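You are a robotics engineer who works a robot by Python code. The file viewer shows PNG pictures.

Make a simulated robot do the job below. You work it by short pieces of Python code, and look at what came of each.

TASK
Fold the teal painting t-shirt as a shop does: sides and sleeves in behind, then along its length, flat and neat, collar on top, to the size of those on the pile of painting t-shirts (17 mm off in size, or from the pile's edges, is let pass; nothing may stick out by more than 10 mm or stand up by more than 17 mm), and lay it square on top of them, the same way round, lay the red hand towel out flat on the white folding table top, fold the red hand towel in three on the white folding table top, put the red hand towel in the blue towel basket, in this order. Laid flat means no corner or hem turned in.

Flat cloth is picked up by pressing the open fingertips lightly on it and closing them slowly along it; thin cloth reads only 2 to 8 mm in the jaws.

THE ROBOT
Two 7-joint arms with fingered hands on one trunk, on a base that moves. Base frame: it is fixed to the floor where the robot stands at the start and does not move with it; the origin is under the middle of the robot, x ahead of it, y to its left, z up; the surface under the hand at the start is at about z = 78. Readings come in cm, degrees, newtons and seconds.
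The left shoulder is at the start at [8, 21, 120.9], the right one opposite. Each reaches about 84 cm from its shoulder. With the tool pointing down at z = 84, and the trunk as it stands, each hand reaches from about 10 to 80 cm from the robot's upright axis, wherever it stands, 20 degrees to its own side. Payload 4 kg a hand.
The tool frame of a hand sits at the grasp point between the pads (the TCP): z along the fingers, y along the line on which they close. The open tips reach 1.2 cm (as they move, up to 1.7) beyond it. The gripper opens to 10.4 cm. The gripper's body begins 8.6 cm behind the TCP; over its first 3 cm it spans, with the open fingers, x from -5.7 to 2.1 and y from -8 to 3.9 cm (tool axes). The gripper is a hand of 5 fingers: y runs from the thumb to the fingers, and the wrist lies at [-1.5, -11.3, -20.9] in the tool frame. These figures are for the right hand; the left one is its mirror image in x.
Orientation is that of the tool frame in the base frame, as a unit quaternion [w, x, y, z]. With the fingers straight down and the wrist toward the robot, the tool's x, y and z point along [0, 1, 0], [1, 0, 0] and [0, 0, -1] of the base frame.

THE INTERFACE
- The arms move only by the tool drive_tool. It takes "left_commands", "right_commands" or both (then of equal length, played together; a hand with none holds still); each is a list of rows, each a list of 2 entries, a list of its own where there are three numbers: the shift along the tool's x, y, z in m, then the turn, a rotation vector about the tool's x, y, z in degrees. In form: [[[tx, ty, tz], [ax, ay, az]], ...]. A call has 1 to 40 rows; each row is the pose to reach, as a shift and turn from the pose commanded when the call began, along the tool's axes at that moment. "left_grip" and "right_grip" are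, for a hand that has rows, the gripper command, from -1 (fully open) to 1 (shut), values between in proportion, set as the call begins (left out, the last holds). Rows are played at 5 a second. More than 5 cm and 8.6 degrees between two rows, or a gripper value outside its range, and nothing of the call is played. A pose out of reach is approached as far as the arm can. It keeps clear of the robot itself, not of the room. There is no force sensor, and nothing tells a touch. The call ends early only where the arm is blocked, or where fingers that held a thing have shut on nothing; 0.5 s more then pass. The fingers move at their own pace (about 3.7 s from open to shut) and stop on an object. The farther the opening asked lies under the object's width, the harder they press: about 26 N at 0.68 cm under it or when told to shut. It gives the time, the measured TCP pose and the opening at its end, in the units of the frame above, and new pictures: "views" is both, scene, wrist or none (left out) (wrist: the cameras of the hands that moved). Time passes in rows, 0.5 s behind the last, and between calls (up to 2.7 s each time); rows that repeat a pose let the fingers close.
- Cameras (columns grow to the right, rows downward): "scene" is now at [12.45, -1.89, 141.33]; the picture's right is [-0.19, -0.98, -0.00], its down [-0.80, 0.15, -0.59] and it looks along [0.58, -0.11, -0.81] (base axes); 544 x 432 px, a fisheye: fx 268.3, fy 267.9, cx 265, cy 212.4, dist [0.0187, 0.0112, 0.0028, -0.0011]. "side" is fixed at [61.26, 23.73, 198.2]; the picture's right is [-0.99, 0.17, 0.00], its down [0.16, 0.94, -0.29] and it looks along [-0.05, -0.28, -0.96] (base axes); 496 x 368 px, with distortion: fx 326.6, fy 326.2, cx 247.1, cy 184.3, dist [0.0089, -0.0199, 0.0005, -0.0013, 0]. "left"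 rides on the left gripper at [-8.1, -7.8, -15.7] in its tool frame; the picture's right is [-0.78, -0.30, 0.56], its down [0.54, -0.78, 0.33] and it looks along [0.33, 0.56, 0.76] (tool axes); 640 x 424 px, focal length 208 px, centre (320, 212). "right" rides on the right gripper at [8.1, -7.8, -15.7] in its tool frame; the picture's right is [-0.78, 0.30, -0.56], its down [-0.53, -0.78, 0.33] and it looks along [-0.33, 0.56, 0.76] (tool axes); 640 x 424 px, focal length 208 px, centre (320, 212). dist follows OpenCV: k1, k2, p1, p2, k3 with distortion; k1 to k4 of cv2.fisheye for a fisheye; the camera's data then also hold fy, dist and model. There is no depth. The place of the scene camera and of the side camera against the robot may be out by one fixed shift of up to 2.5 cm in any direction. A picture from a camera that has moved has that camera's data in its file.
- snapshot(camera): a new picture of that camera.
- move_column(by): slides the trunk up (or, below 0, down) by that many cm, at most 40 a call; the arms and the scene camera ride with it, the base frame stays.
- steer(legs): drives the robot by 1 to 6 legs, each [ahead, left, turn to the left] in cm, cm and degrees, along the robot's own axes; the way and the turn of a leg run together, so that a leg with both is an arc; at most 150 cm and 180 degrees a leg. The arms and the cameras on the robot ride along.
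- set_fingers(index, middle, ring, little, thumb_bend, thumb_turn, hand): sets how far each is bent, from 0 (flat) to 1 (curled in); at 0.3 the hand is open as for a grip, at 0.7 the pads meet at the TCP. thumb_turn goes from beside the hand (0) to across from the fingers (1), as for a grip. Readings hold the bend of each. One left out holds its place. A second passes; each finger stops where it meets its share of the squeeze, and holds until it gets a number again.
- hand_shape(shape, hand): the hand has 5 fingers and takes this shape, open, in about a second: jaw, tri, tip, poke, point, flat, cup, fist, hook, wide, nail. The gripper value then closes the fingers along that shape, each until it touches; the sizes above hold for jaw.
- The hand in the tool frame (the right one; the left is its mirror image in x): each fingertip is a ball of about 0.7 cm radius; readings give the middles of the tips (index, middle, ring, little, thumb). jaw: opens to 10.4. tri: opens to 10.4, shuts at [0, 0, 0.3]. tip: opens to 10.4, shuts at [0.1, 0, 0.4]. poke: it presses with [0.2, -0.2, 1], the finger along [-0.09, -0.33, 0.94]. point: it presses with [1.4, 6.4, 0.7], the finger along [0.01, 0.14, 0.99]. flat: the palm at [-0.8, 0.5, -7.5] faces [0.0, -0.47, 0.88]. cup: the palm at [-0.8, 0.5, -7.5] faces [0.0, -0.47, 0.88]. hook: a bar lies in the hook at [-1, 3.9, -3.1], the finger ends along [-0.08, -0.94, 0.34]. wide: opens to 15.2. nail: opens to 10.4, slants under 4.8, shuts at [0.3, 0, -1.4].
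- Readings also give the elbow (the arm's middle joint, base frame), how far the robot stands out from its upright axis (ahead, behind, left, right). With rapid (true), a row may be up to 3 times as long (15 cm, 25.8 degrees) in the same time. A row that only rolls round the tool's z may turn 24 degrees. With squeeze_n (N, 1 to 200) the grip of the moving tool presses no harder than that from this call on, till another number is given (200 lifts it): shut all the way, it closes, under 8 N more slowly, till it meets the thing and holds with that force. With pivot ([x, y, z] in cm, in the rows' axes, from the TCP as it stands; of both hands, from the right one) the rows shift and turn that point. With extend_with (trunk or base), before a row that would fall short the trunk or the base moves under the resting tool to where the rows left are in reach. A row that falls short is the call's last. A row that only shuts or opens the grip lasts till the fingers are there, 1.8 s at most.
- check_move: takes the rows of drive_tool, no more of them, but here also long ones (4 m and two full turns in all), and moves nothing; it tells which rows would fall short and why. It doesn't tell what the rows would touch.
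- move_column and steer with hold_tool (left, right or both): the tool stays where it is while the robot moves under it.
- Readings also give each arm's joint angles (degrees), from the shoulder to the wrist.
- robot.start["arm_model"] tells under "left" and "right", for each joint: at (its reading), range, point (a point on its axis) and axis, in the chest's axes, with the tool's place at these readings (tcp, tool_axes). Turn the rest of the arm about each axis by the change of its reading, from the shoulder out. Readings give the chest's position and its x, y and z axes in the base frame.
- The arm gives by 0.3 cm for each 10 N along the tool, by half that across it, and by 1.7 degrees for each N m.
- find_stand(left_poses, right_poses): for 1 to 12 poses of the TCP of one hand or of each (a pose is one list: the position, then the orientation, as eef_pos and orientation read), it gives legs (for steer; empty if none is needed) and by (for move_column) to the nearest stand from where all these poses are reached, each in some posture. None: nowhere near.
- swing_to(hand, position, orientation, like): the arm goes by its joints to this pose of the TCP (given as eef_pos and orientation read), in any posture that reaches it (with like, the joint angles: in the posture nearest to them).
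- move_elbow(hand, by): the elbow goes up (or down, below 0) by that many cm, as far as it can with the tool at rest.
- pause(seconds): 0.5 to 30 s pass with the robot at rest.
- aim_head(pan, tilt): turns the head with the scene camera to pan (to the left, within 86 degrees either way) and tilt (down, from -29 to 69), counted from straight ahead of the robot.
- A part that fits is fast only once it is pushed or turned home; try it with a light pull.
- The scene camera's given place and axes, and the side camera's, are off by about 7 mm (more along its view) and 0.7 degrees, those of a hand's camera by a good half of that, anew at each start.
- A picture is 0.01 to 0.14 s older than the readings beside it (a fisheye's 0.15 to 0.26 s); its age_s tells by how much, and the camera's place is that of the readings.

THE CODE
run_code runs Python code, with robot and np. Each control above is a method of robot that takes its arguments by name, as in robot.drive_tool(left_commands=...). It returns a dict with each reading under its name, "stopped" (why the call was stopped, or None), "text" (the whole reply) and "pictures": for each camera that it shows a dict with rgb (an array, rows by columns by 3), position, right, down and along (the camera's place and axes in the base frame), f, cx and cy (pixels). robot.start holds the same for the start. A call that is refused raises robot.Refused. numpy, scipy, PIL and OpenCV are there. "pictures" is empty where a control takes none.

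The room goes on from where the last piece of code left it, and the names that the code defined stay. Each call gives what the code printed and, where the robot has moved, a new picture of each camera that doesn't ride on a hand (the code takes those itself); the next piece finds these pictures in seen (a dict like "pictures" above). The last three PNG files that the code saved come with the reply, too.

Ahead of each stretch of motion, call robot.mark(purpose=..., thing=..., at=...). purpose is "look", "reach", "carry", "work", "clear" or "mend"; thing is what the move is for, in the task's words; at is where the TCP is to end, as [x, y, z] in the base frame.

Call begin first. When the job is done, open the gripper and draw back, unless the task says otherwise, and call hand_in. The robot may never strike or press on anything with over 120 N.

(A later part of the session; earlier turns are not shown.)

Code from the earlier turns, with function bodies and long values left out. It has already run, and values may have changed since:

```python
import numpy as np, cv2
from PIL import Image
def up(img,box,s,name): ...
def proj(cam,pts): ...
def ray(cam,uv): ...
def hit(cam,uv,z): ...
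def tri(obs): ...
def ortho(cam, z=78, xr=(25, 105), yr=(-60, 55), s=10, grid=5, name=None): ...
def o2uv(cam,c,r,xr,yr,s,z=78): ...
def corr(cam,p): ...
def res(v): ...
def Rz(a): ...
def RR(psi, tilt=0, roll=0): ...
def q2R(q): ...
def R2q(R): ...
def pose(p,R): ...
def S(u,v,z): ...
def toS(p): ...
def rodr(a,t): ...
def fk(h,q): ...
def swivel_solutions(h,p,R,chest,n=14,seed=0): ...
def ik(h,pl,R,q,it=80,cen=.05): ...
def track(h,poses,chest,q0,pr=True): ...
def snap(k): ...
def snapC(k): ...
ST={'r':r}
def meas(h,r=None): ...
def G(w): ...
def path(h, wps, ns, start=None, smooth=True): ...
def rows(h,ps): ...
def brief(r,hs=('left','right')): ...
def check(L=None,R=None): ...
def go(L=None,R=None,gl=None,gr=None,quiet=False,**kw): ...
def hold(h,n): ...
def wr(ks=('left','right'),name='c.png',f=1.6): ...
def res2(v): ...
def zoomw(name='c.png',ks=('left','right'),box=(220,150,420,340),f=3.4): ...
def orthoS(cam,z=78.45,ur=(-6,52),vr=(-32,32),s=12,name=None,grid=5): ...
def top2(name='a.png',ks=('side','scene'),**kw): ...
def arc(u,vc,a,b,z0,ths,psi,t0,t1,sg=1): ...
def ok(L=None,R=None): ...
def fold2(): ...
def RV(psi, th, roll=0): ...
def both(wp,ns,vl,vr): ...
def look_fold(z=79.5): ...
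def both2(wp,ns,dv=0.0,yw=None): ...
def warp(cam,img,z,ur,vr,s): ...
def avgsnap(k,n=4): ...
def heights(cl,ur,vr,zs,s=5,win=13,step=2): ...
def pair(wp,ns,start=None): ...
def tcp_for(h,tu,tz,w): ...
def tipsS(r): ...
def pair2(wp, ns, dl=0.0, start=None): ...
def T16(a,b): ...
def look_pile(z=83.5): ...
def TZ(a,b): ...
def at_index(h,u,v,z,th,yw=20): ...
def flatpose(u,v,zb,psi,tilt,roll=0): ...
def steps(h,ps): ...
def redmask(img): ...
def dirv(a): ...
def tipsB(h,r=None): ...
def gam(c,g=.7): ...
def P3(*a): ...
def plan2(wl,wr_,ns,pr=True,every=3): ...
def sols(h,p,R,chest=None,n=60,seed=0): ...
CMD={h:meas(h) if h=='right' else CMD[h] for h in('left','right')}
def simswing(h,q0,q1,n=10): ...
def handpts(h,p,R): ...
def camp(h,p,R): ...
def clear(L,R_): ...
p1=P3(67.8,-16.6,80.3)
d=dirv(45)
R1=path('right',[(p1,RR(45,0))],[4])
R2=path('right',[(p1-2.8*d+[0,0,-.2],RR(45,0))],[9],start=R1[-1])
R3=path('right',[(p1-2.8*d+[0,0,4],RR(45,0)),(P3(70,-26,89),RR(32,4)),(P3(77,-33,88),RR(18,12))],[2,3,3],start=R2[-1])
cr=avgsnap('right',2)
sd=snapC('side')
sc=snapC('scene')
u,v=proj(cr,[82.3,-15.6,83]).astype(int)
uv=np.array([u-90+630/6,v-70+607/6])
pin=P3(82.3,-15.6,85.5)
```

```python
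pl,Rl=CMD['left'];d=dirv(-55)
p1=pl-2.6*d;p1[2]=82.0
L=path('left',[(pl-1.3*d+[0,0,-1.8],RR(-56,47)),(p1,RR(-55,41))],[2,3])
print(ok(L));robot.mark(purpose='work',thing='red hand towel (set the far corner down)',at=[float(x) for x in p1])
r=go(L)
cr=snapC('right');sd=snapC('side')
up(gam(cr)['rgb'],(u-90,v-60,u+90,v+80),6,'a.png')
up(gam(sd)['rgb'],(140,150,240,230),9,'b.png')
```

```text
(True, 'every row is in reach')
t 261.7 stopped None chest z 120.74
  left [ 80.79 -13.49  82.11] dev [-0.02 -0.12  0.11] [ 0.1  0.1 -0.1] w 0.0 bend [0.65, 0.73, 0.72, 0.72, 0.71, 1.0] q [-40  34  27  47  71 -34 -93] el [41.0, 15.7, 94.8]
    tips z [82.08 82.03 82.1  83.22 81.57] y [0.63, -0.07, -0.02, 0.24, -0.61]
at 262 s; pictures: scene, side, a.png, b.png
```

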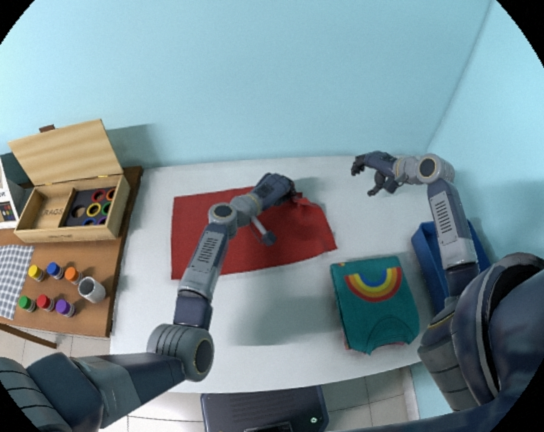

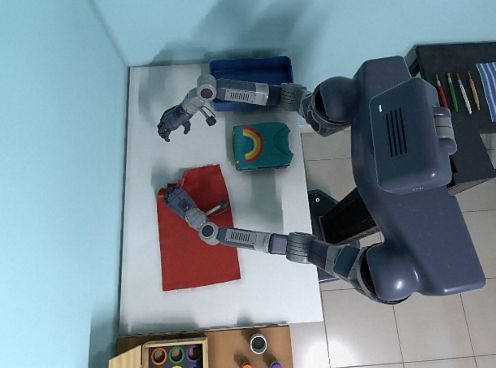

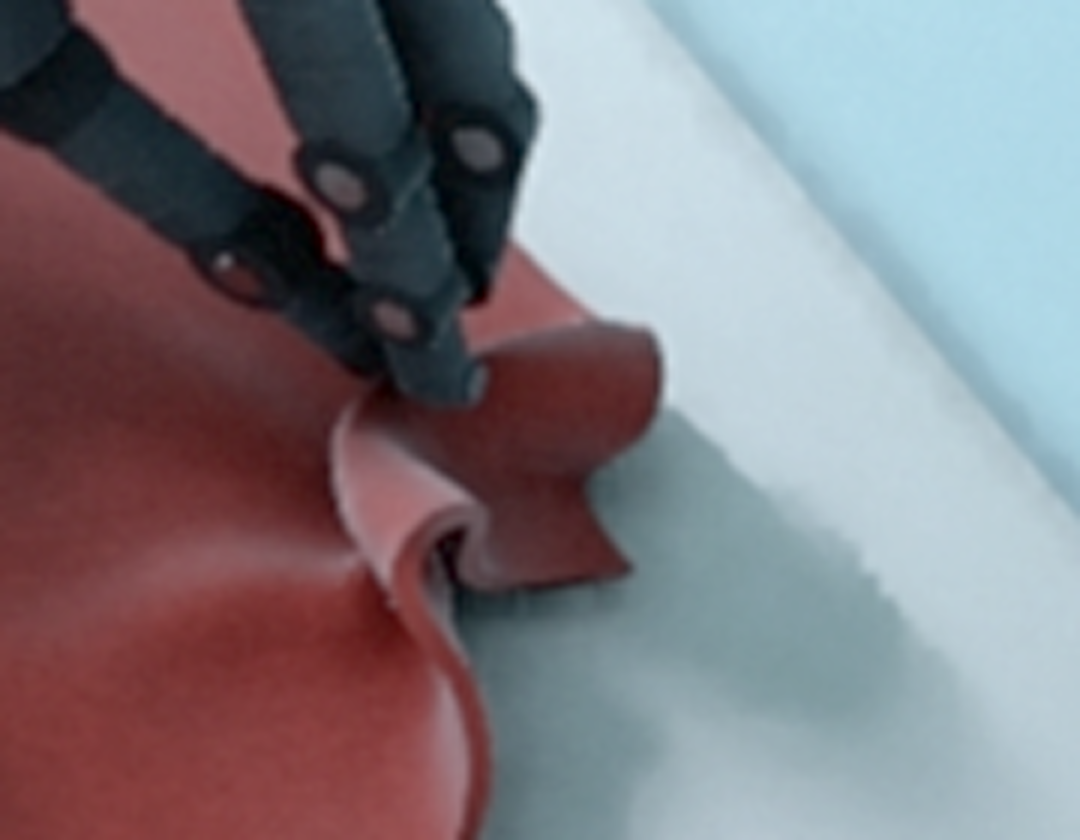

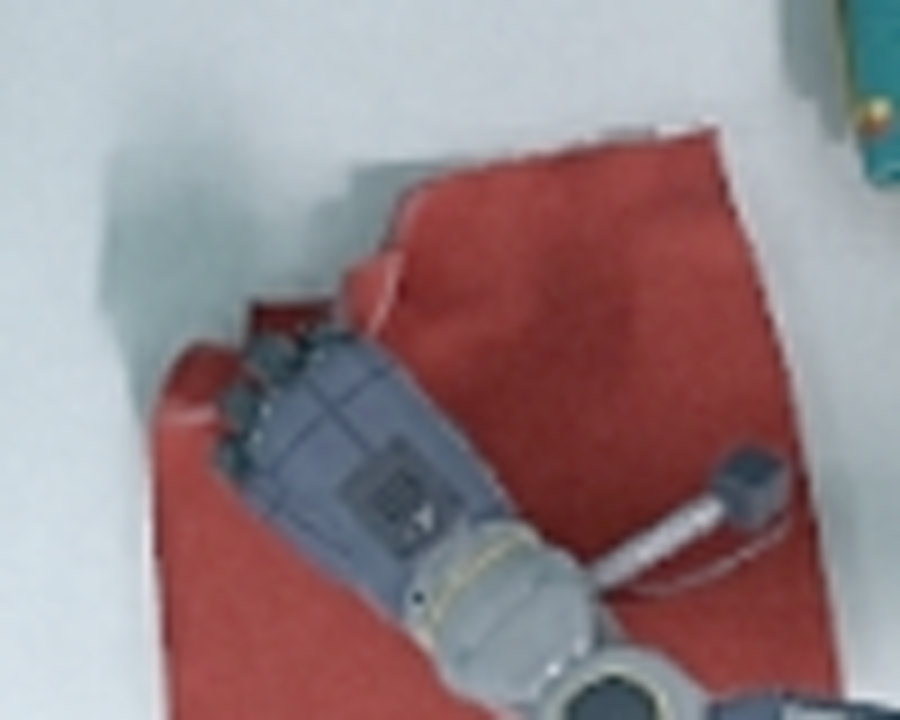

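```python
pl,Rl=CMD['left'];d=dirv(-53)
p1=pl+0.6*d;p1[2]=80.0
L=path('left',[(pl+[0,0,-1.2],RR(-54,32)),(p1,RR(-53,12))],[2,3])
p2=p1+2.9*d;p2[2]=79.75
L2=path('left',[(p1+1.0*d+[0,0,-.25],RR(-53,0)),(p2,RR(-53,-3))],[3,6],start=L[-1])
print(ok(L+L2),steps('left',L+L2))
r=go(L,quiet=True);c1=snap('right')
robot.mark(purpose='clear',thing='red hand towel (far corner)',at=[float(x) for x in p2])
r=go(L2,gl=G(5.6));print(tipsB('left'))
cr=snapC('right');sd=snapC('side')
Image.fromarray(np.vstack([cv2.resize(gam(c)['rgb'][v-40:v+100,u-90:u+120],None,fx=5,fy=5,interpolation=cv2.INTER_CUBIC) for c in (c1,cr)])).save('a.png')
up(gam(sd)['rgb'],(140,150,250,230),9,'b.png')
```

```text
(False, 'left hand would fall short: row 12, 13, 14 (row 12: joint 4 at its end (1 is at the shoulder); short by 0.5 cm and 1.0 degrees; the last pose is in reach with the trunk moved by -5.0 cm; with extend_with the robot looks for a place from which the rows are in reach)') (np.float64(0.69), np.float64(6.67))
t 265.7 stopped None chest z 120.74
  left [ 82.33 -15.57  80.04] dev [-0.59  0.6   0.29] [-1.6 -1.5 -0.2] w 5.91 bend [0.47, 0.48, 0.48, 0.49, 0.47, 1.0] q [-35  69  14   5   4 -40 -30] el [52.0, 10.2, 108.1]
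    tips z [79.53 79.65 80.   81.27 79.83] y [3.71, 3.71, 3.65, 3.65, -3.63]
[[ 84.1 -18.9  79.5]
 [ 85.4 -17.9  79.6]
 [ 86.8 -16.8  80. ]
 [ 88.  -15.9  81.3]
 [ 80.1 -12.7  79.8]]
at 266 s; pictures: scene, side, a.png, b.png
```

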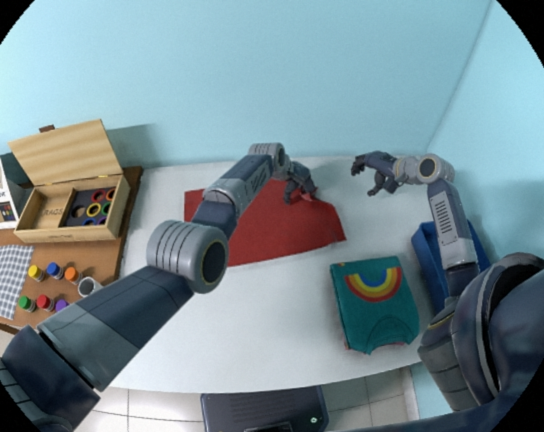

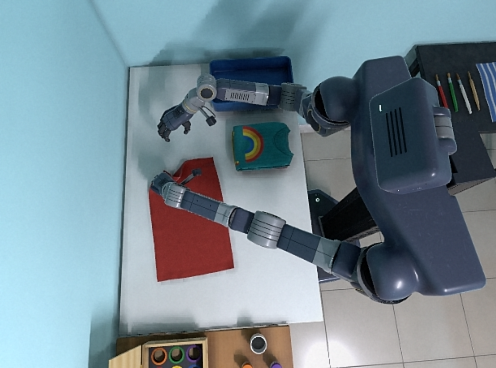

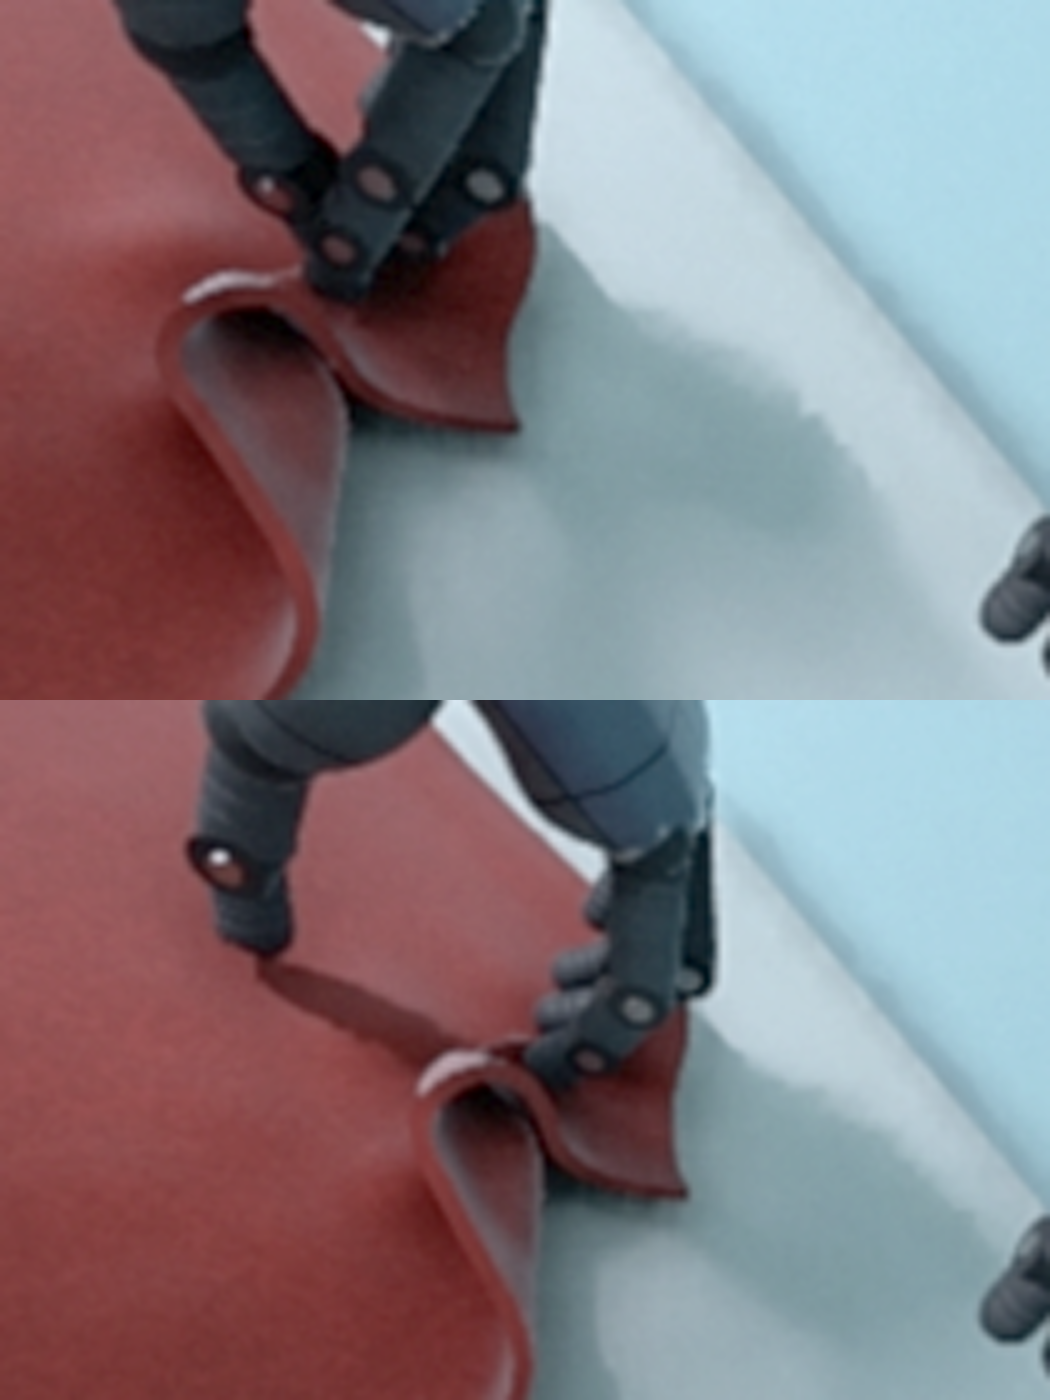

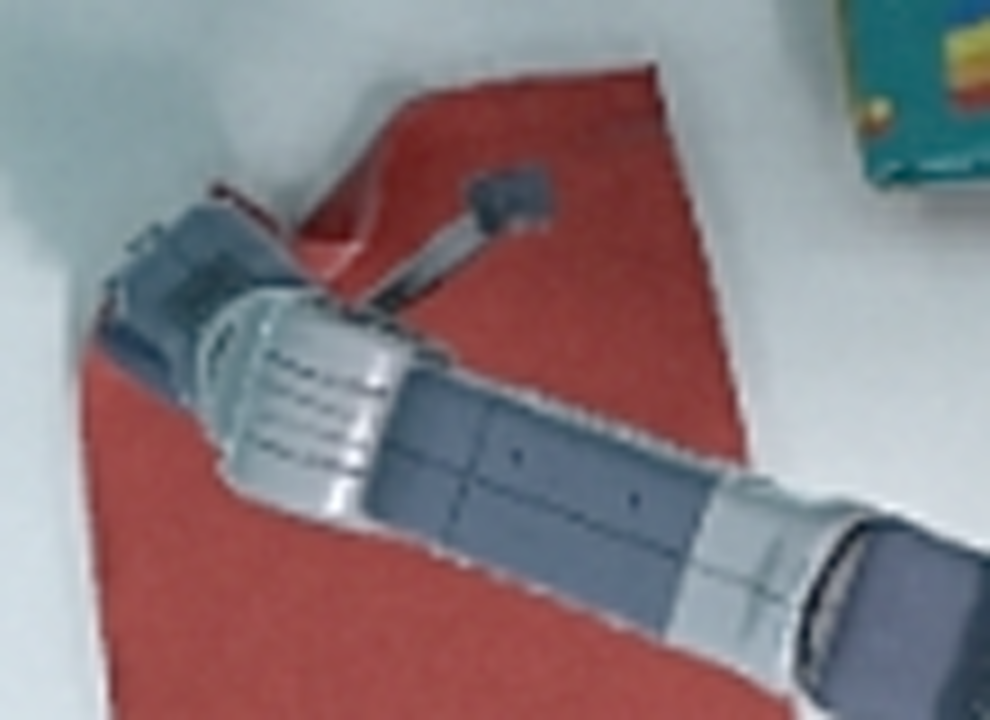

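```python
print([l for l in ST['r']['text'].split('\n') if 'reach' in l])
CMD['left']=meas('left')
cl=avgsnap('left',4);cr=avgsnap('right',4)
up(gam(cl)['rgb'],(230,150,420,300),6,'a.png')
up(gam(cr)['rgb'],(u-20,v,u+70,v+75),12,'b.png')
sd=snapC('side');sc=snapC('scene')
Image.fromarray(np.hstack([ortho(gam(c),78.4,(54,98),(-34,26),13,5) for c in (sd,sc)])).save('c.png')
```

```text
['left hand out of reach, approached as far as the arm can: row 7 (row 7: joint 4 at its end (1 is at the shoulder); short by 0.5 cm and 1.0 degrees)']
at 266 s; pictures: a.png, b.png, c.png
```

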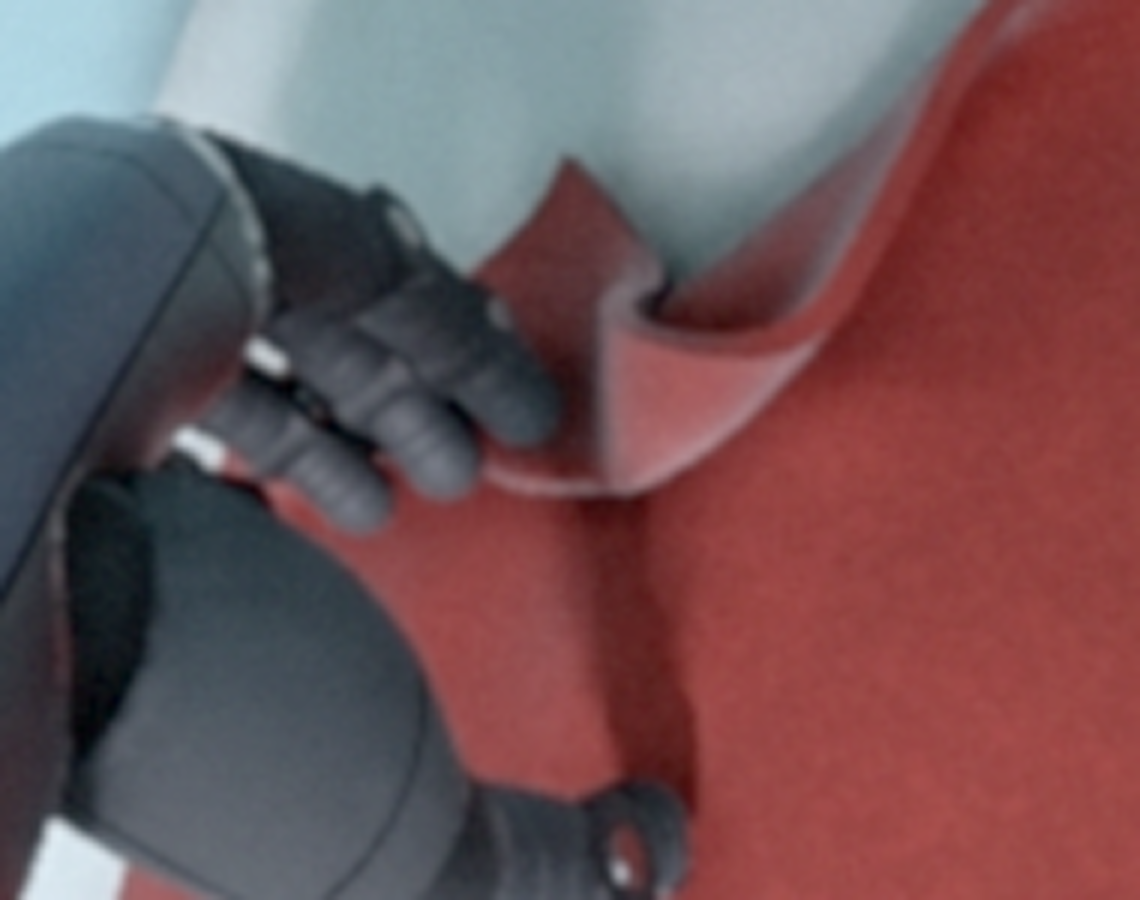

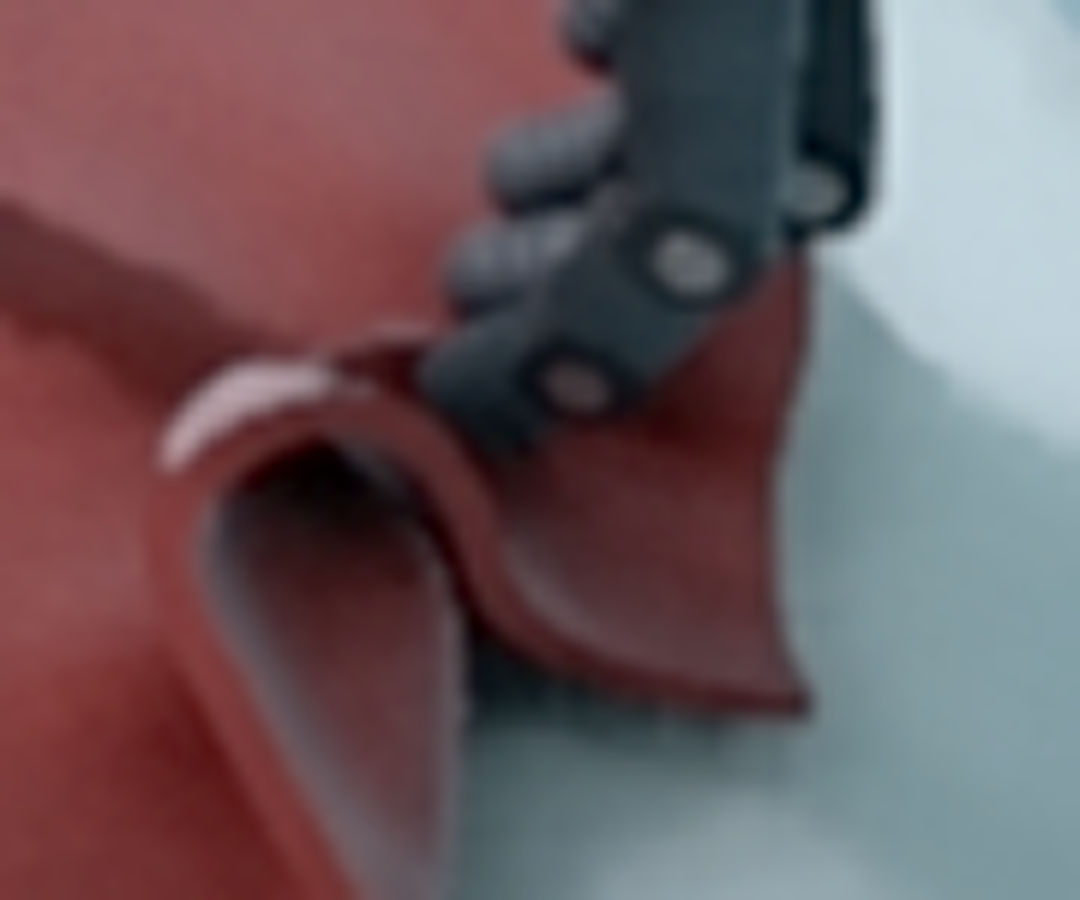

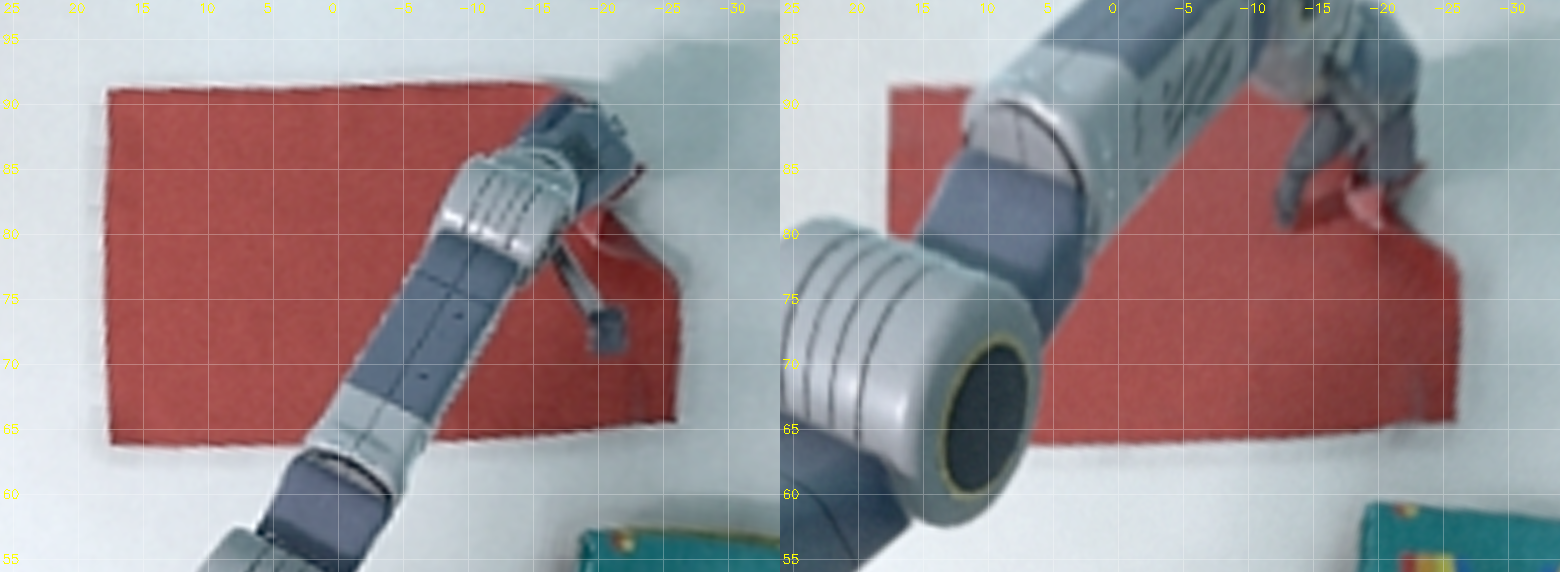

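```python
pl,Rl=CMD['left']
robot.mark(purpose='clear',thing='red hand towel (far corner)',at=[75,-7,83])
L=path('left',[(pl+[-.3,.3,3.2],RR(-53,4)),(P3(75,-7,83),RR(-60,0))],[3,4])
print(ok(L),steps('left',L))
if ok(L)[0]:
    r=go(L)
    cr=snapC('right');sd=snapC('side');sc=snapC('scene');cl=snapC('left')
    up(gam(cr)['rgb'],(u-90,v-30,u+110,v+110),5,'a.png')
    Image.fromarray(np.hstack([ortho(gam(c),78.4,(76,96),(-32,-12),25,2) for c in (sd,cl,cr)])).save('b.png')
```

```text
(True, 'every row is in reach') (np.float64(4.0), np.float64(2.02))
t 267.8 stopped None chest z 120.85
  left [74.77 -6.86 82.96] dev [-0.23  0.14 -0.04] [-0.   0.5  0.3] w 5.63 bend [0.49, 0.49, 0.48, 0.49, 0.47, 1.0] q [-39  40  18  63  11 -71 -39] el [43.2, 14.6, 96.5]
    tips z [82.58 82.62 82.93 84.21 82.71] y [3.55, 3.49, 3.65, 3.74, -3.63]
at 268 s; pictures: scene, side, a.png, b.png
```

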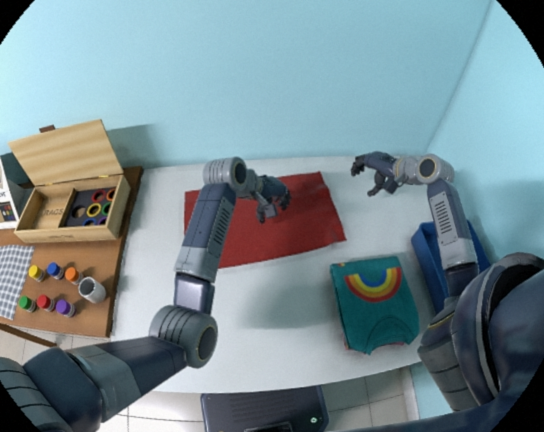

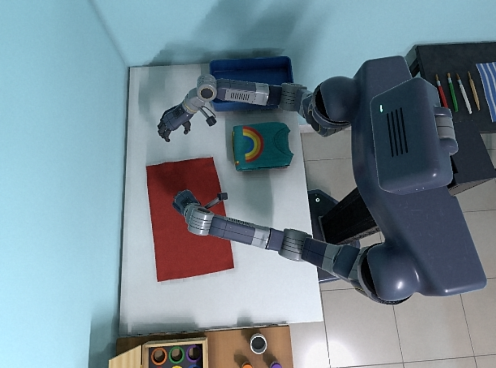

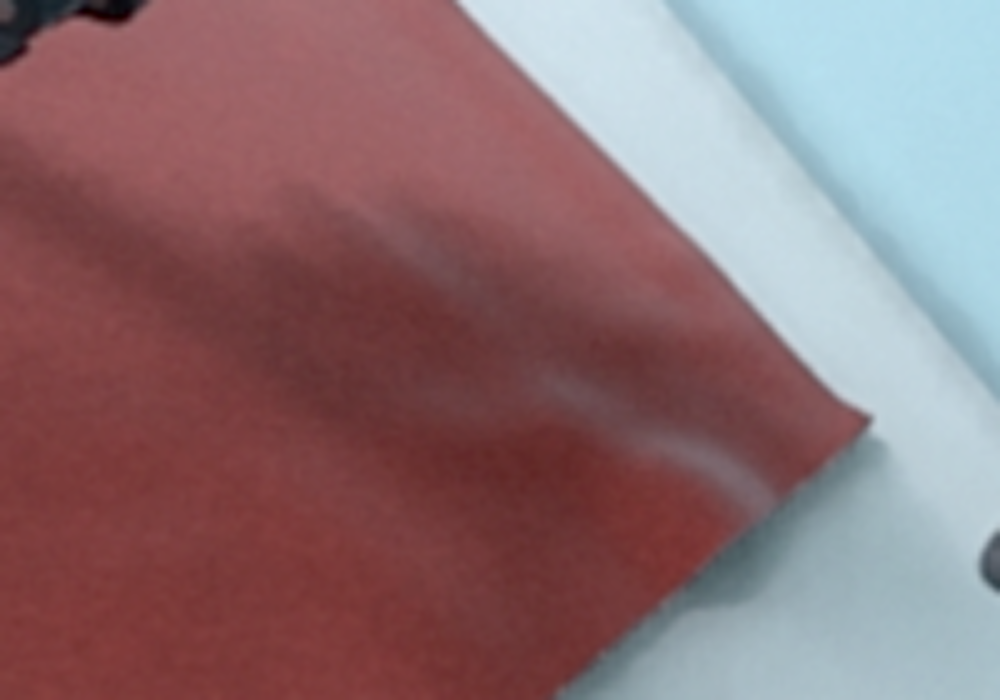

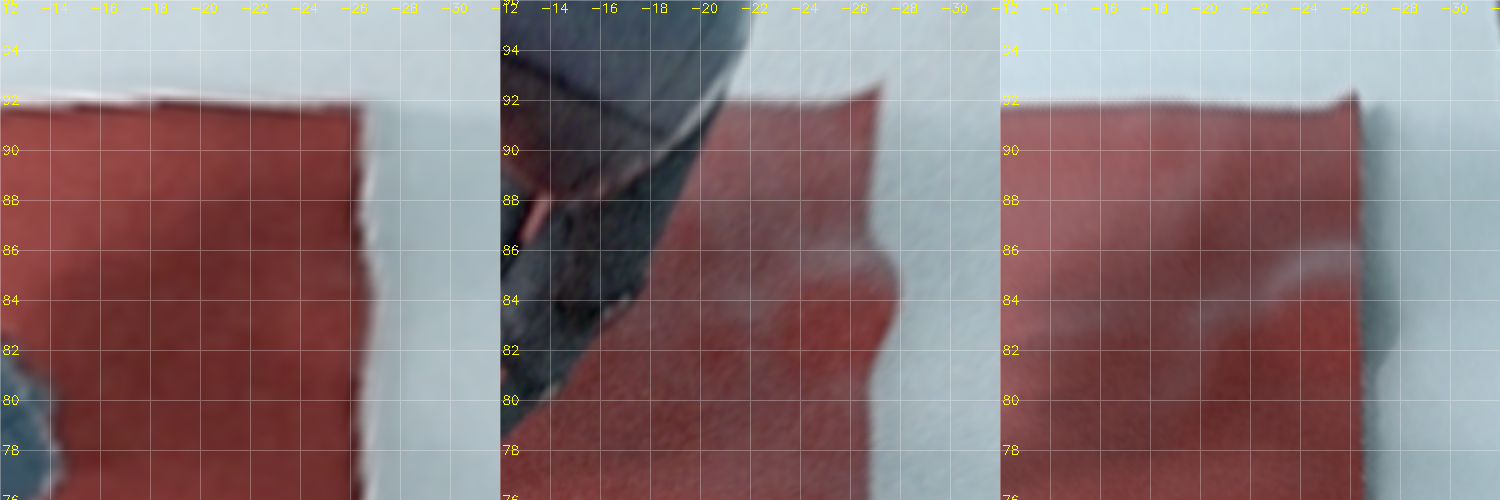

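```python
robot.mark(purpose='reach',thing='red hand towel (first fold line)',at=[87,-12,88])
r=robot.steer(legs=[[3.8,0,0]]);ST['r']=r;CMD={h:meas(h) for h in('left','right')}
print(r['stopped'],r['robot x, y, heading']);brief(r)
sd=avgsnap('side',3);sc=avgsnap('scene',3)
Image.fromarray(np.vstack([ortho(gam(c),78.4,(58,96),(-32,24),20,2) for c in (sd,sc)])).save('a.png')
```

```text
None [25.87, 5.24, 0.6]
t 269.3 stopped None chest z 120.85
  left [78.59 -6.87 82.95] dev [0. 0. 0.] [0. 0. 0.] w 5.63 bend [0.49, 0.49, 0.48, 0.49, 0.47, 1.0] q [-39  40  18  63  11 -72 -39] el [47.0, 14.6, 96.6]
    tips z [82.56 82.6  82.9  84.19 82.71] y [3.55, 3.49, 3.65, 3.74, -3.63]
  right [ 80.87 -33.03  87.99] dev [0. 0. 0.] [0. 0. 0.] w 5.57 bend [0.48, 0.49, 0.49, 0.48, 0.49, 1.0] q [ 75  43 -63  83  63 -59 -32] el [37.5, -35.5, 98.4]
    tips z [88.37 88.39 88.66 89.95 86.96] y [3.46, 3.51, 3.43, 3.82, -3.56]
at 269 s; pictures: scene, side, a.png
```

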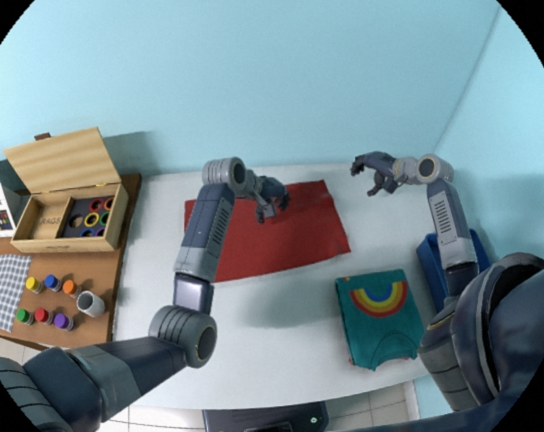

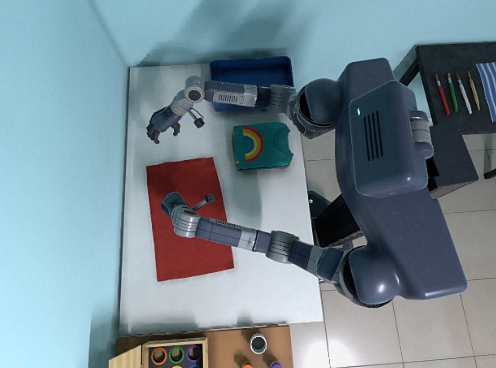

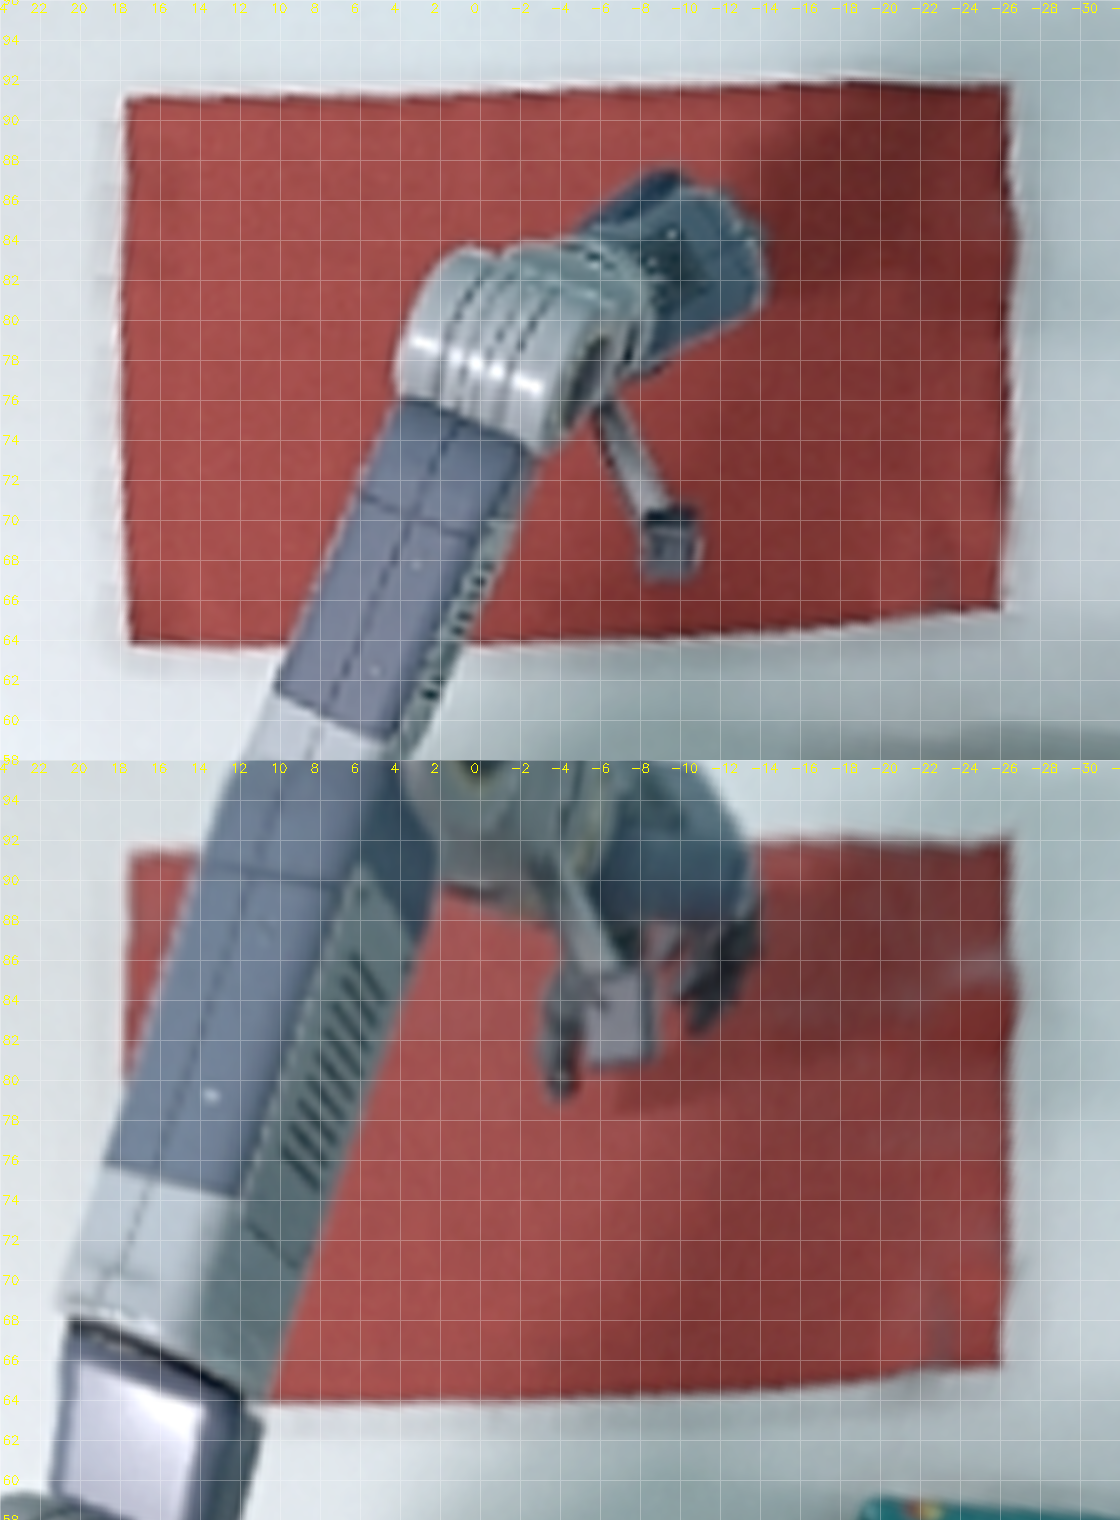

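```python
cl=avgsnap('left',3);cr=avgsnap('right',3)
Image.fromarray(np.hstack([ortho(gam(c),78.4,(60,96),(-32,-12),25,2) for c in (sd,cl,cr)])).save('a.png')
print(cl['position'],cr['position'])
up(gam(cl)['rgb'],(250,0,640,260),3,'b.png')
```

```text
[67.85534339 -4.25028681 98.58713522] [ 67.74689553 -28.56721939 101.98677044]
at 269 s; pictures: a.png, b.png
```

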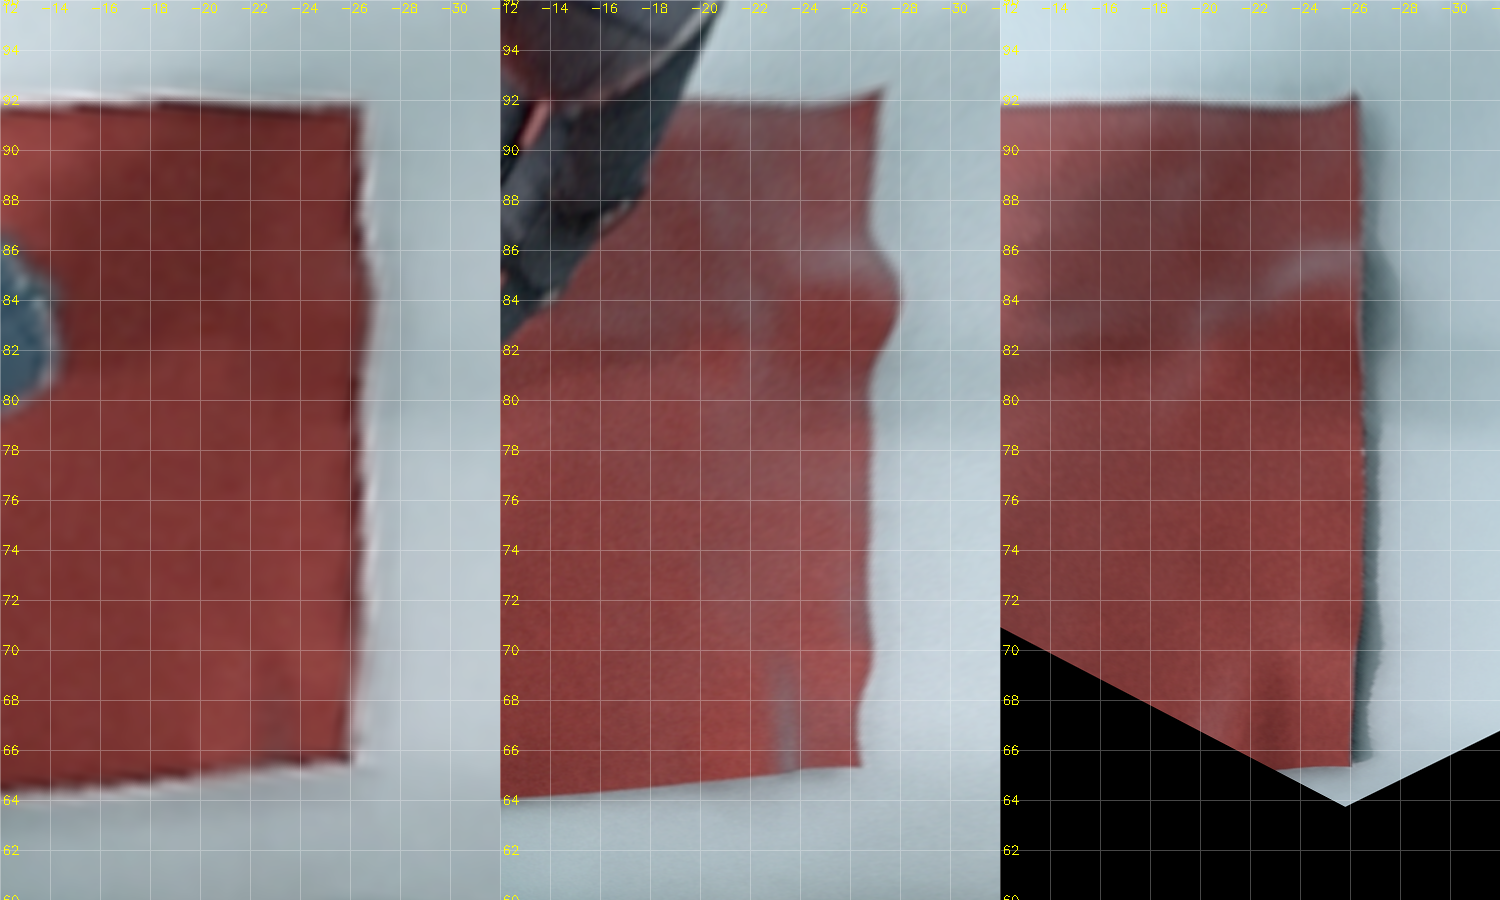

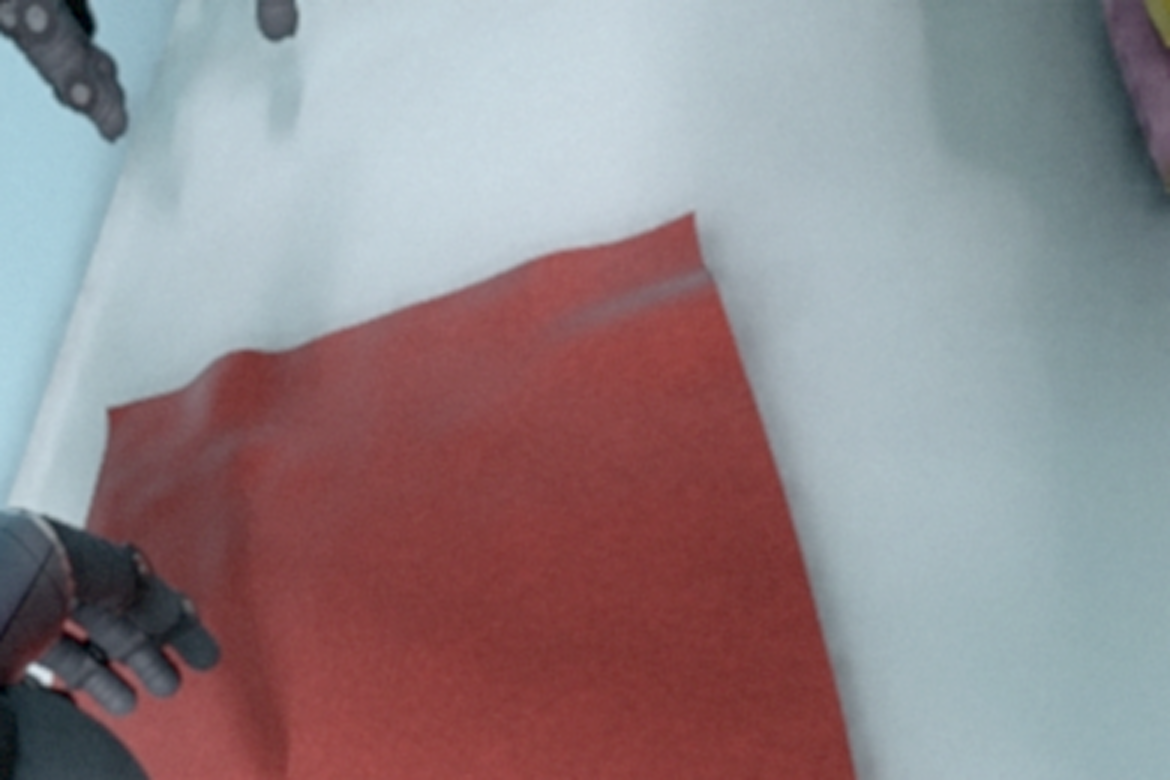

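```python
yf=-12.3;w=5.6
RL=RR(-88,0);RRt=RR(80,0)
pL=P3(68.5,yf,79.0);pR=P3(87.0,yf,79.0)
L0,R0=plan2([(P3(74,-7,89),RR(-70,0)),(pL+[0,0,8],RL)],[(P3(84,-24,90),RR(48,6)),(pR+[0,0,8],RRt)],[4,5],every=0)
clear(L0,R0)
def seg(h,st,wps,ns): return path(h,wps,ns,start=st)
L1=seg('left',L0[-1],[(pL+[0,0,2],RL),(pL,RL)],[2,2]);R1=seg('right',R0[-1],[(pR+[0,0,2],RRt),(pR,RRt)],[2,2])
L2=seg('left',L1[-1],[(pL+[0,2.8,0],RL)],[9]);R2=seg('right',R1[-1],[(pR+2.8*dirv(80),RRt)],[9]);L2+=[L2[-1]]*3;R2+=[R2[-1]]*3
xl,xr=68.6,87.3
arc=[(yf+3.5,82),(yf+9,89),(yf+17,94.5)]
L3=seg('left',L2[-1],[(P3(xl,y,z),RL) for y,z in arc],[2,3,4]);R3=seg('right',R2[-1],[(P3(xr,y,z),RRt) for y,z in arc],[2,3,4])
dn=[(yf+14,91,0),(yf+6,85,8),(yf+1,80.6,15)]
L4=seg('left',L3[-1],[(P3(xl,y,z),RR(-88,-t)) for y,z,t in dn],[3,4,4]);R4=seg('right',R3[-1],[(P3(xr,y,z),RR(80,t)) for y,z,t in dn],[3,4,4])
print(ok(L0+L1+L2[2::3]+L3+L4,R0+R1+R2[2::3]+R3+R4));clear(L1+L3+L4,R1+R3+R4)
track('right',(R0+R1+R3+R4)[2::3],ST['r']['chest position'],ST['r']['right_joint angles'])
track('left',(L0+L1+L3+L4)[2::3],ST['r']['chest position'],ST['r']['left_joint angles'])
```

```text
(np.float64(2.55), np.float64(3.6)) (np.float64(2.67), np.float64(7.65)) (True, 'every row is in reach')
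sep [24.6 22.7 21.  19.7 18.6 17.6 17.1 17.4 18.5]
camL-handR [29.9 29.5 29.3 29.  28.7 28.2 27.8 27.5 27.5]
camR-handL [22.5 20.6 18.9 17.6 16.1 14.6 12.8 10.8  9.6]
Traceback (most recent call last):
  File "code137", line 13, in <module>
    L4=seg('left',L3[-1],[(P3(xl,y,z),RR(-88,-t)) for y,z,t in dn],[3,4,4]);R4=seg('right',R3[-1],[(P3(xr,y,z),RR(80,t)) for y,z,t in dn],[3,4,4])
                                      ~~^^^^^^^^
  File "code5", line 8, in RR
    return Rz(psi)@R0@Rot.from_euler('x',-tilt,degrees=True).as_matrix()@Rot.from_euler('y',roll,degrees=True).as_matrix()
           ~~~~~~~^~~
ValueError: setting an array element with a sequence. The requested array has an inhomogeneous shape after 3 dimensions. The detected shape was (9, 2, 3) + inhomogeneous part.
at 269 s; pictures: scene, side
```

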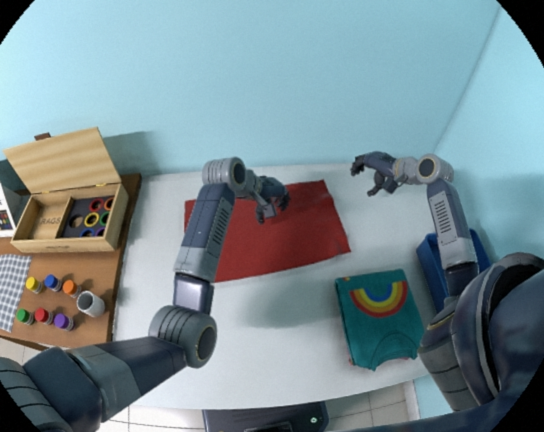

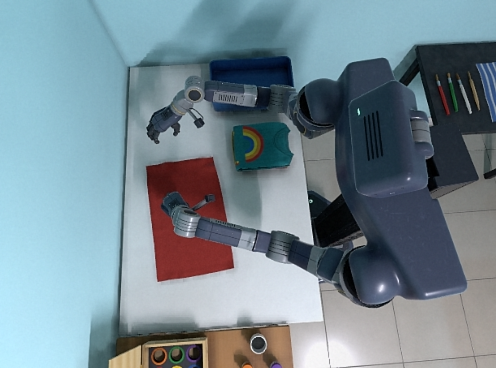

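```python
Rh0=R0;Lh0=L0
R0=np.array([[0,1,0],[1,0,0],[0,0,-1.]])
print(np.abs(RR(80,0)-RRt).max())
L4=seg('left',L3[-1],[(P3(xl,y,z),RR(-88,-t)) for y,z,t in dn],[3,4,4]);R4=seg('right',R3[-1],[(P3(xr,y,z),RR(80,t)) for y,z,t in dn],[3,4,4])
print(ok(Lh0+L1+L2[2::3]+L3+L4,Rh0+R1+R2[2::3]+R3+R4));clear(L1+L3+L4,R1+R3+R4)
track('right',(Rh0+R1+R3+R4)[2::3],ST['r']['chest position'],ST['r']['right_joint angles'])
track('left',(Lh0+L1+L3+L4)[2::3],ST['r']['chest position'],ST['r']['left_joint angles'])
```

```text
0.0
(True, 'every row is in reach')
camL-handR [27.5 27.5 27.5 27.5 27.8 27.7 27.7 27.7 27.7 27.7 27.7 27.7 27.7 27.7
 27.7 27.7 27.6 27.5 27.4 27.3 27.3 27.2 27.1 27.1]
camR-handL [9.6 9.6 9.6 9.6 9.7 9.7 9.7 9.7 9.7 9.7 9.7 9.7 9.7 9.7 9.7 9.7 9.6 9.5
 9.4 9.3 9.3 9.2 9.1 9.1]
r [ 83. -26.  90.] err 0.0 [ 59  53 -60  72  75 -68 -46] elbow [ 44. -37. 102.] margin 46@6
r [ 85. -19.  90.] err 0.0 [ 45  60 -62  60  85 -73 -59] elbow [ 51. -35. 105.] margin 41@6
r [ 87. -12.  87.] err 0.0 [ 27  65 -60  41  88 -78 -76] elbow [ 57. -30. 107.] margin 36@6
r [ 87. -12.  80.] err 0.0 [ 21  59 -53  30  82 -74 -86] elbow [ 57. -27. 105.] margin 27@4
r [87. -9. 82.] err 0.0 [ 19  60 -53  35  81 -74 -79] elbow [ 57. -26. 105.] margin 32@4
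r [87. -3. 89.] err 0.0 [ 18  65 -57  44  83 -75 -65] elbow [ 59. -26. 107.] margin 39@6
r [87.  3. 94.] err 0.0 [ 12  70 -58  46  84 -75 -56] elbow [ 61. -23. 110.] margin 39@6
r [87.  3. 92.] err 0.0 [ 11  69 -57  45  83 -74 -57] elbow [ 61. -23. 109.] margin 40@6
r [87. -2. 88.] err 0.0 [ 17  62 -55  44  84 -74 -68] elbow [ 58. -25. 106.] margin 41@6
r [87. -8. 84.] err 0.0 [ 21  58 -48  36  86 -75 -84] elbow [ 56. -26. 104.] margin 33@4
r [ 87. -11.  81.] err 0.0 [ 20  57 -38  22  85 -79 -99] elbow [ 56. -25. 103.] margin 20@4
l [75. -7. 88.] err 0.0 [-33  39   6  74  19 -83 -37] elbow [48. 16. 96.] margin 32@6
l [72. -8. 89.] err 0.0 [-23  38 -14  76  32 -84 -36] elbow [50. 20. 96.] margin 31@6
l [ 68. -12.  87.] err 0.0 [-17  42 -35  71  46 -76 -36] elbow [53. 22. 98.] margin 38@6
l [ 68. -12.  80.] err 0.0 [-14  40 -43  63  49 -64 -41] elbow [52. 23. 97.] margin 50@6
l [69. -9. 82.] err 0.0 [ -3  40 -53  71  54 -68 -38] elbow [53. 27. 97.] margin 47@6
l [69. -3. 89.] err 0.0 [ 14  52 -69  85  67 -71 -30] elbow [ 56.  33. 102.] margin 43@6
l [69.  3. 94.] err 0.0 [ 27  63 -77  93  80 -71 -29] elbow [ 57.  40. 107.] margin 44@6
l [69.  3. 92.] err 0.0 [ 28  62 -79  93  80 -69 -31] elbow [ 56.  40. 106.] margin 45@6
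l [69. -2. 88.] err 0.0 [ 16  59 -78  84  72 -67 -27] elbow [ 58.  35. 105.] margin 47@6
l [69. -8. 84.] err 0.0 [  0  57 -75  70  65 -67 -25] elbow [ 59.  28. 104.] margin 48@6
l [ 69. -11.  81.] err 0.0 [-13  58 -71  56  62 -66 -25] elbow [ 59.  22. 104.] margin 48@6
at 269 s; pictures: scene, side
```

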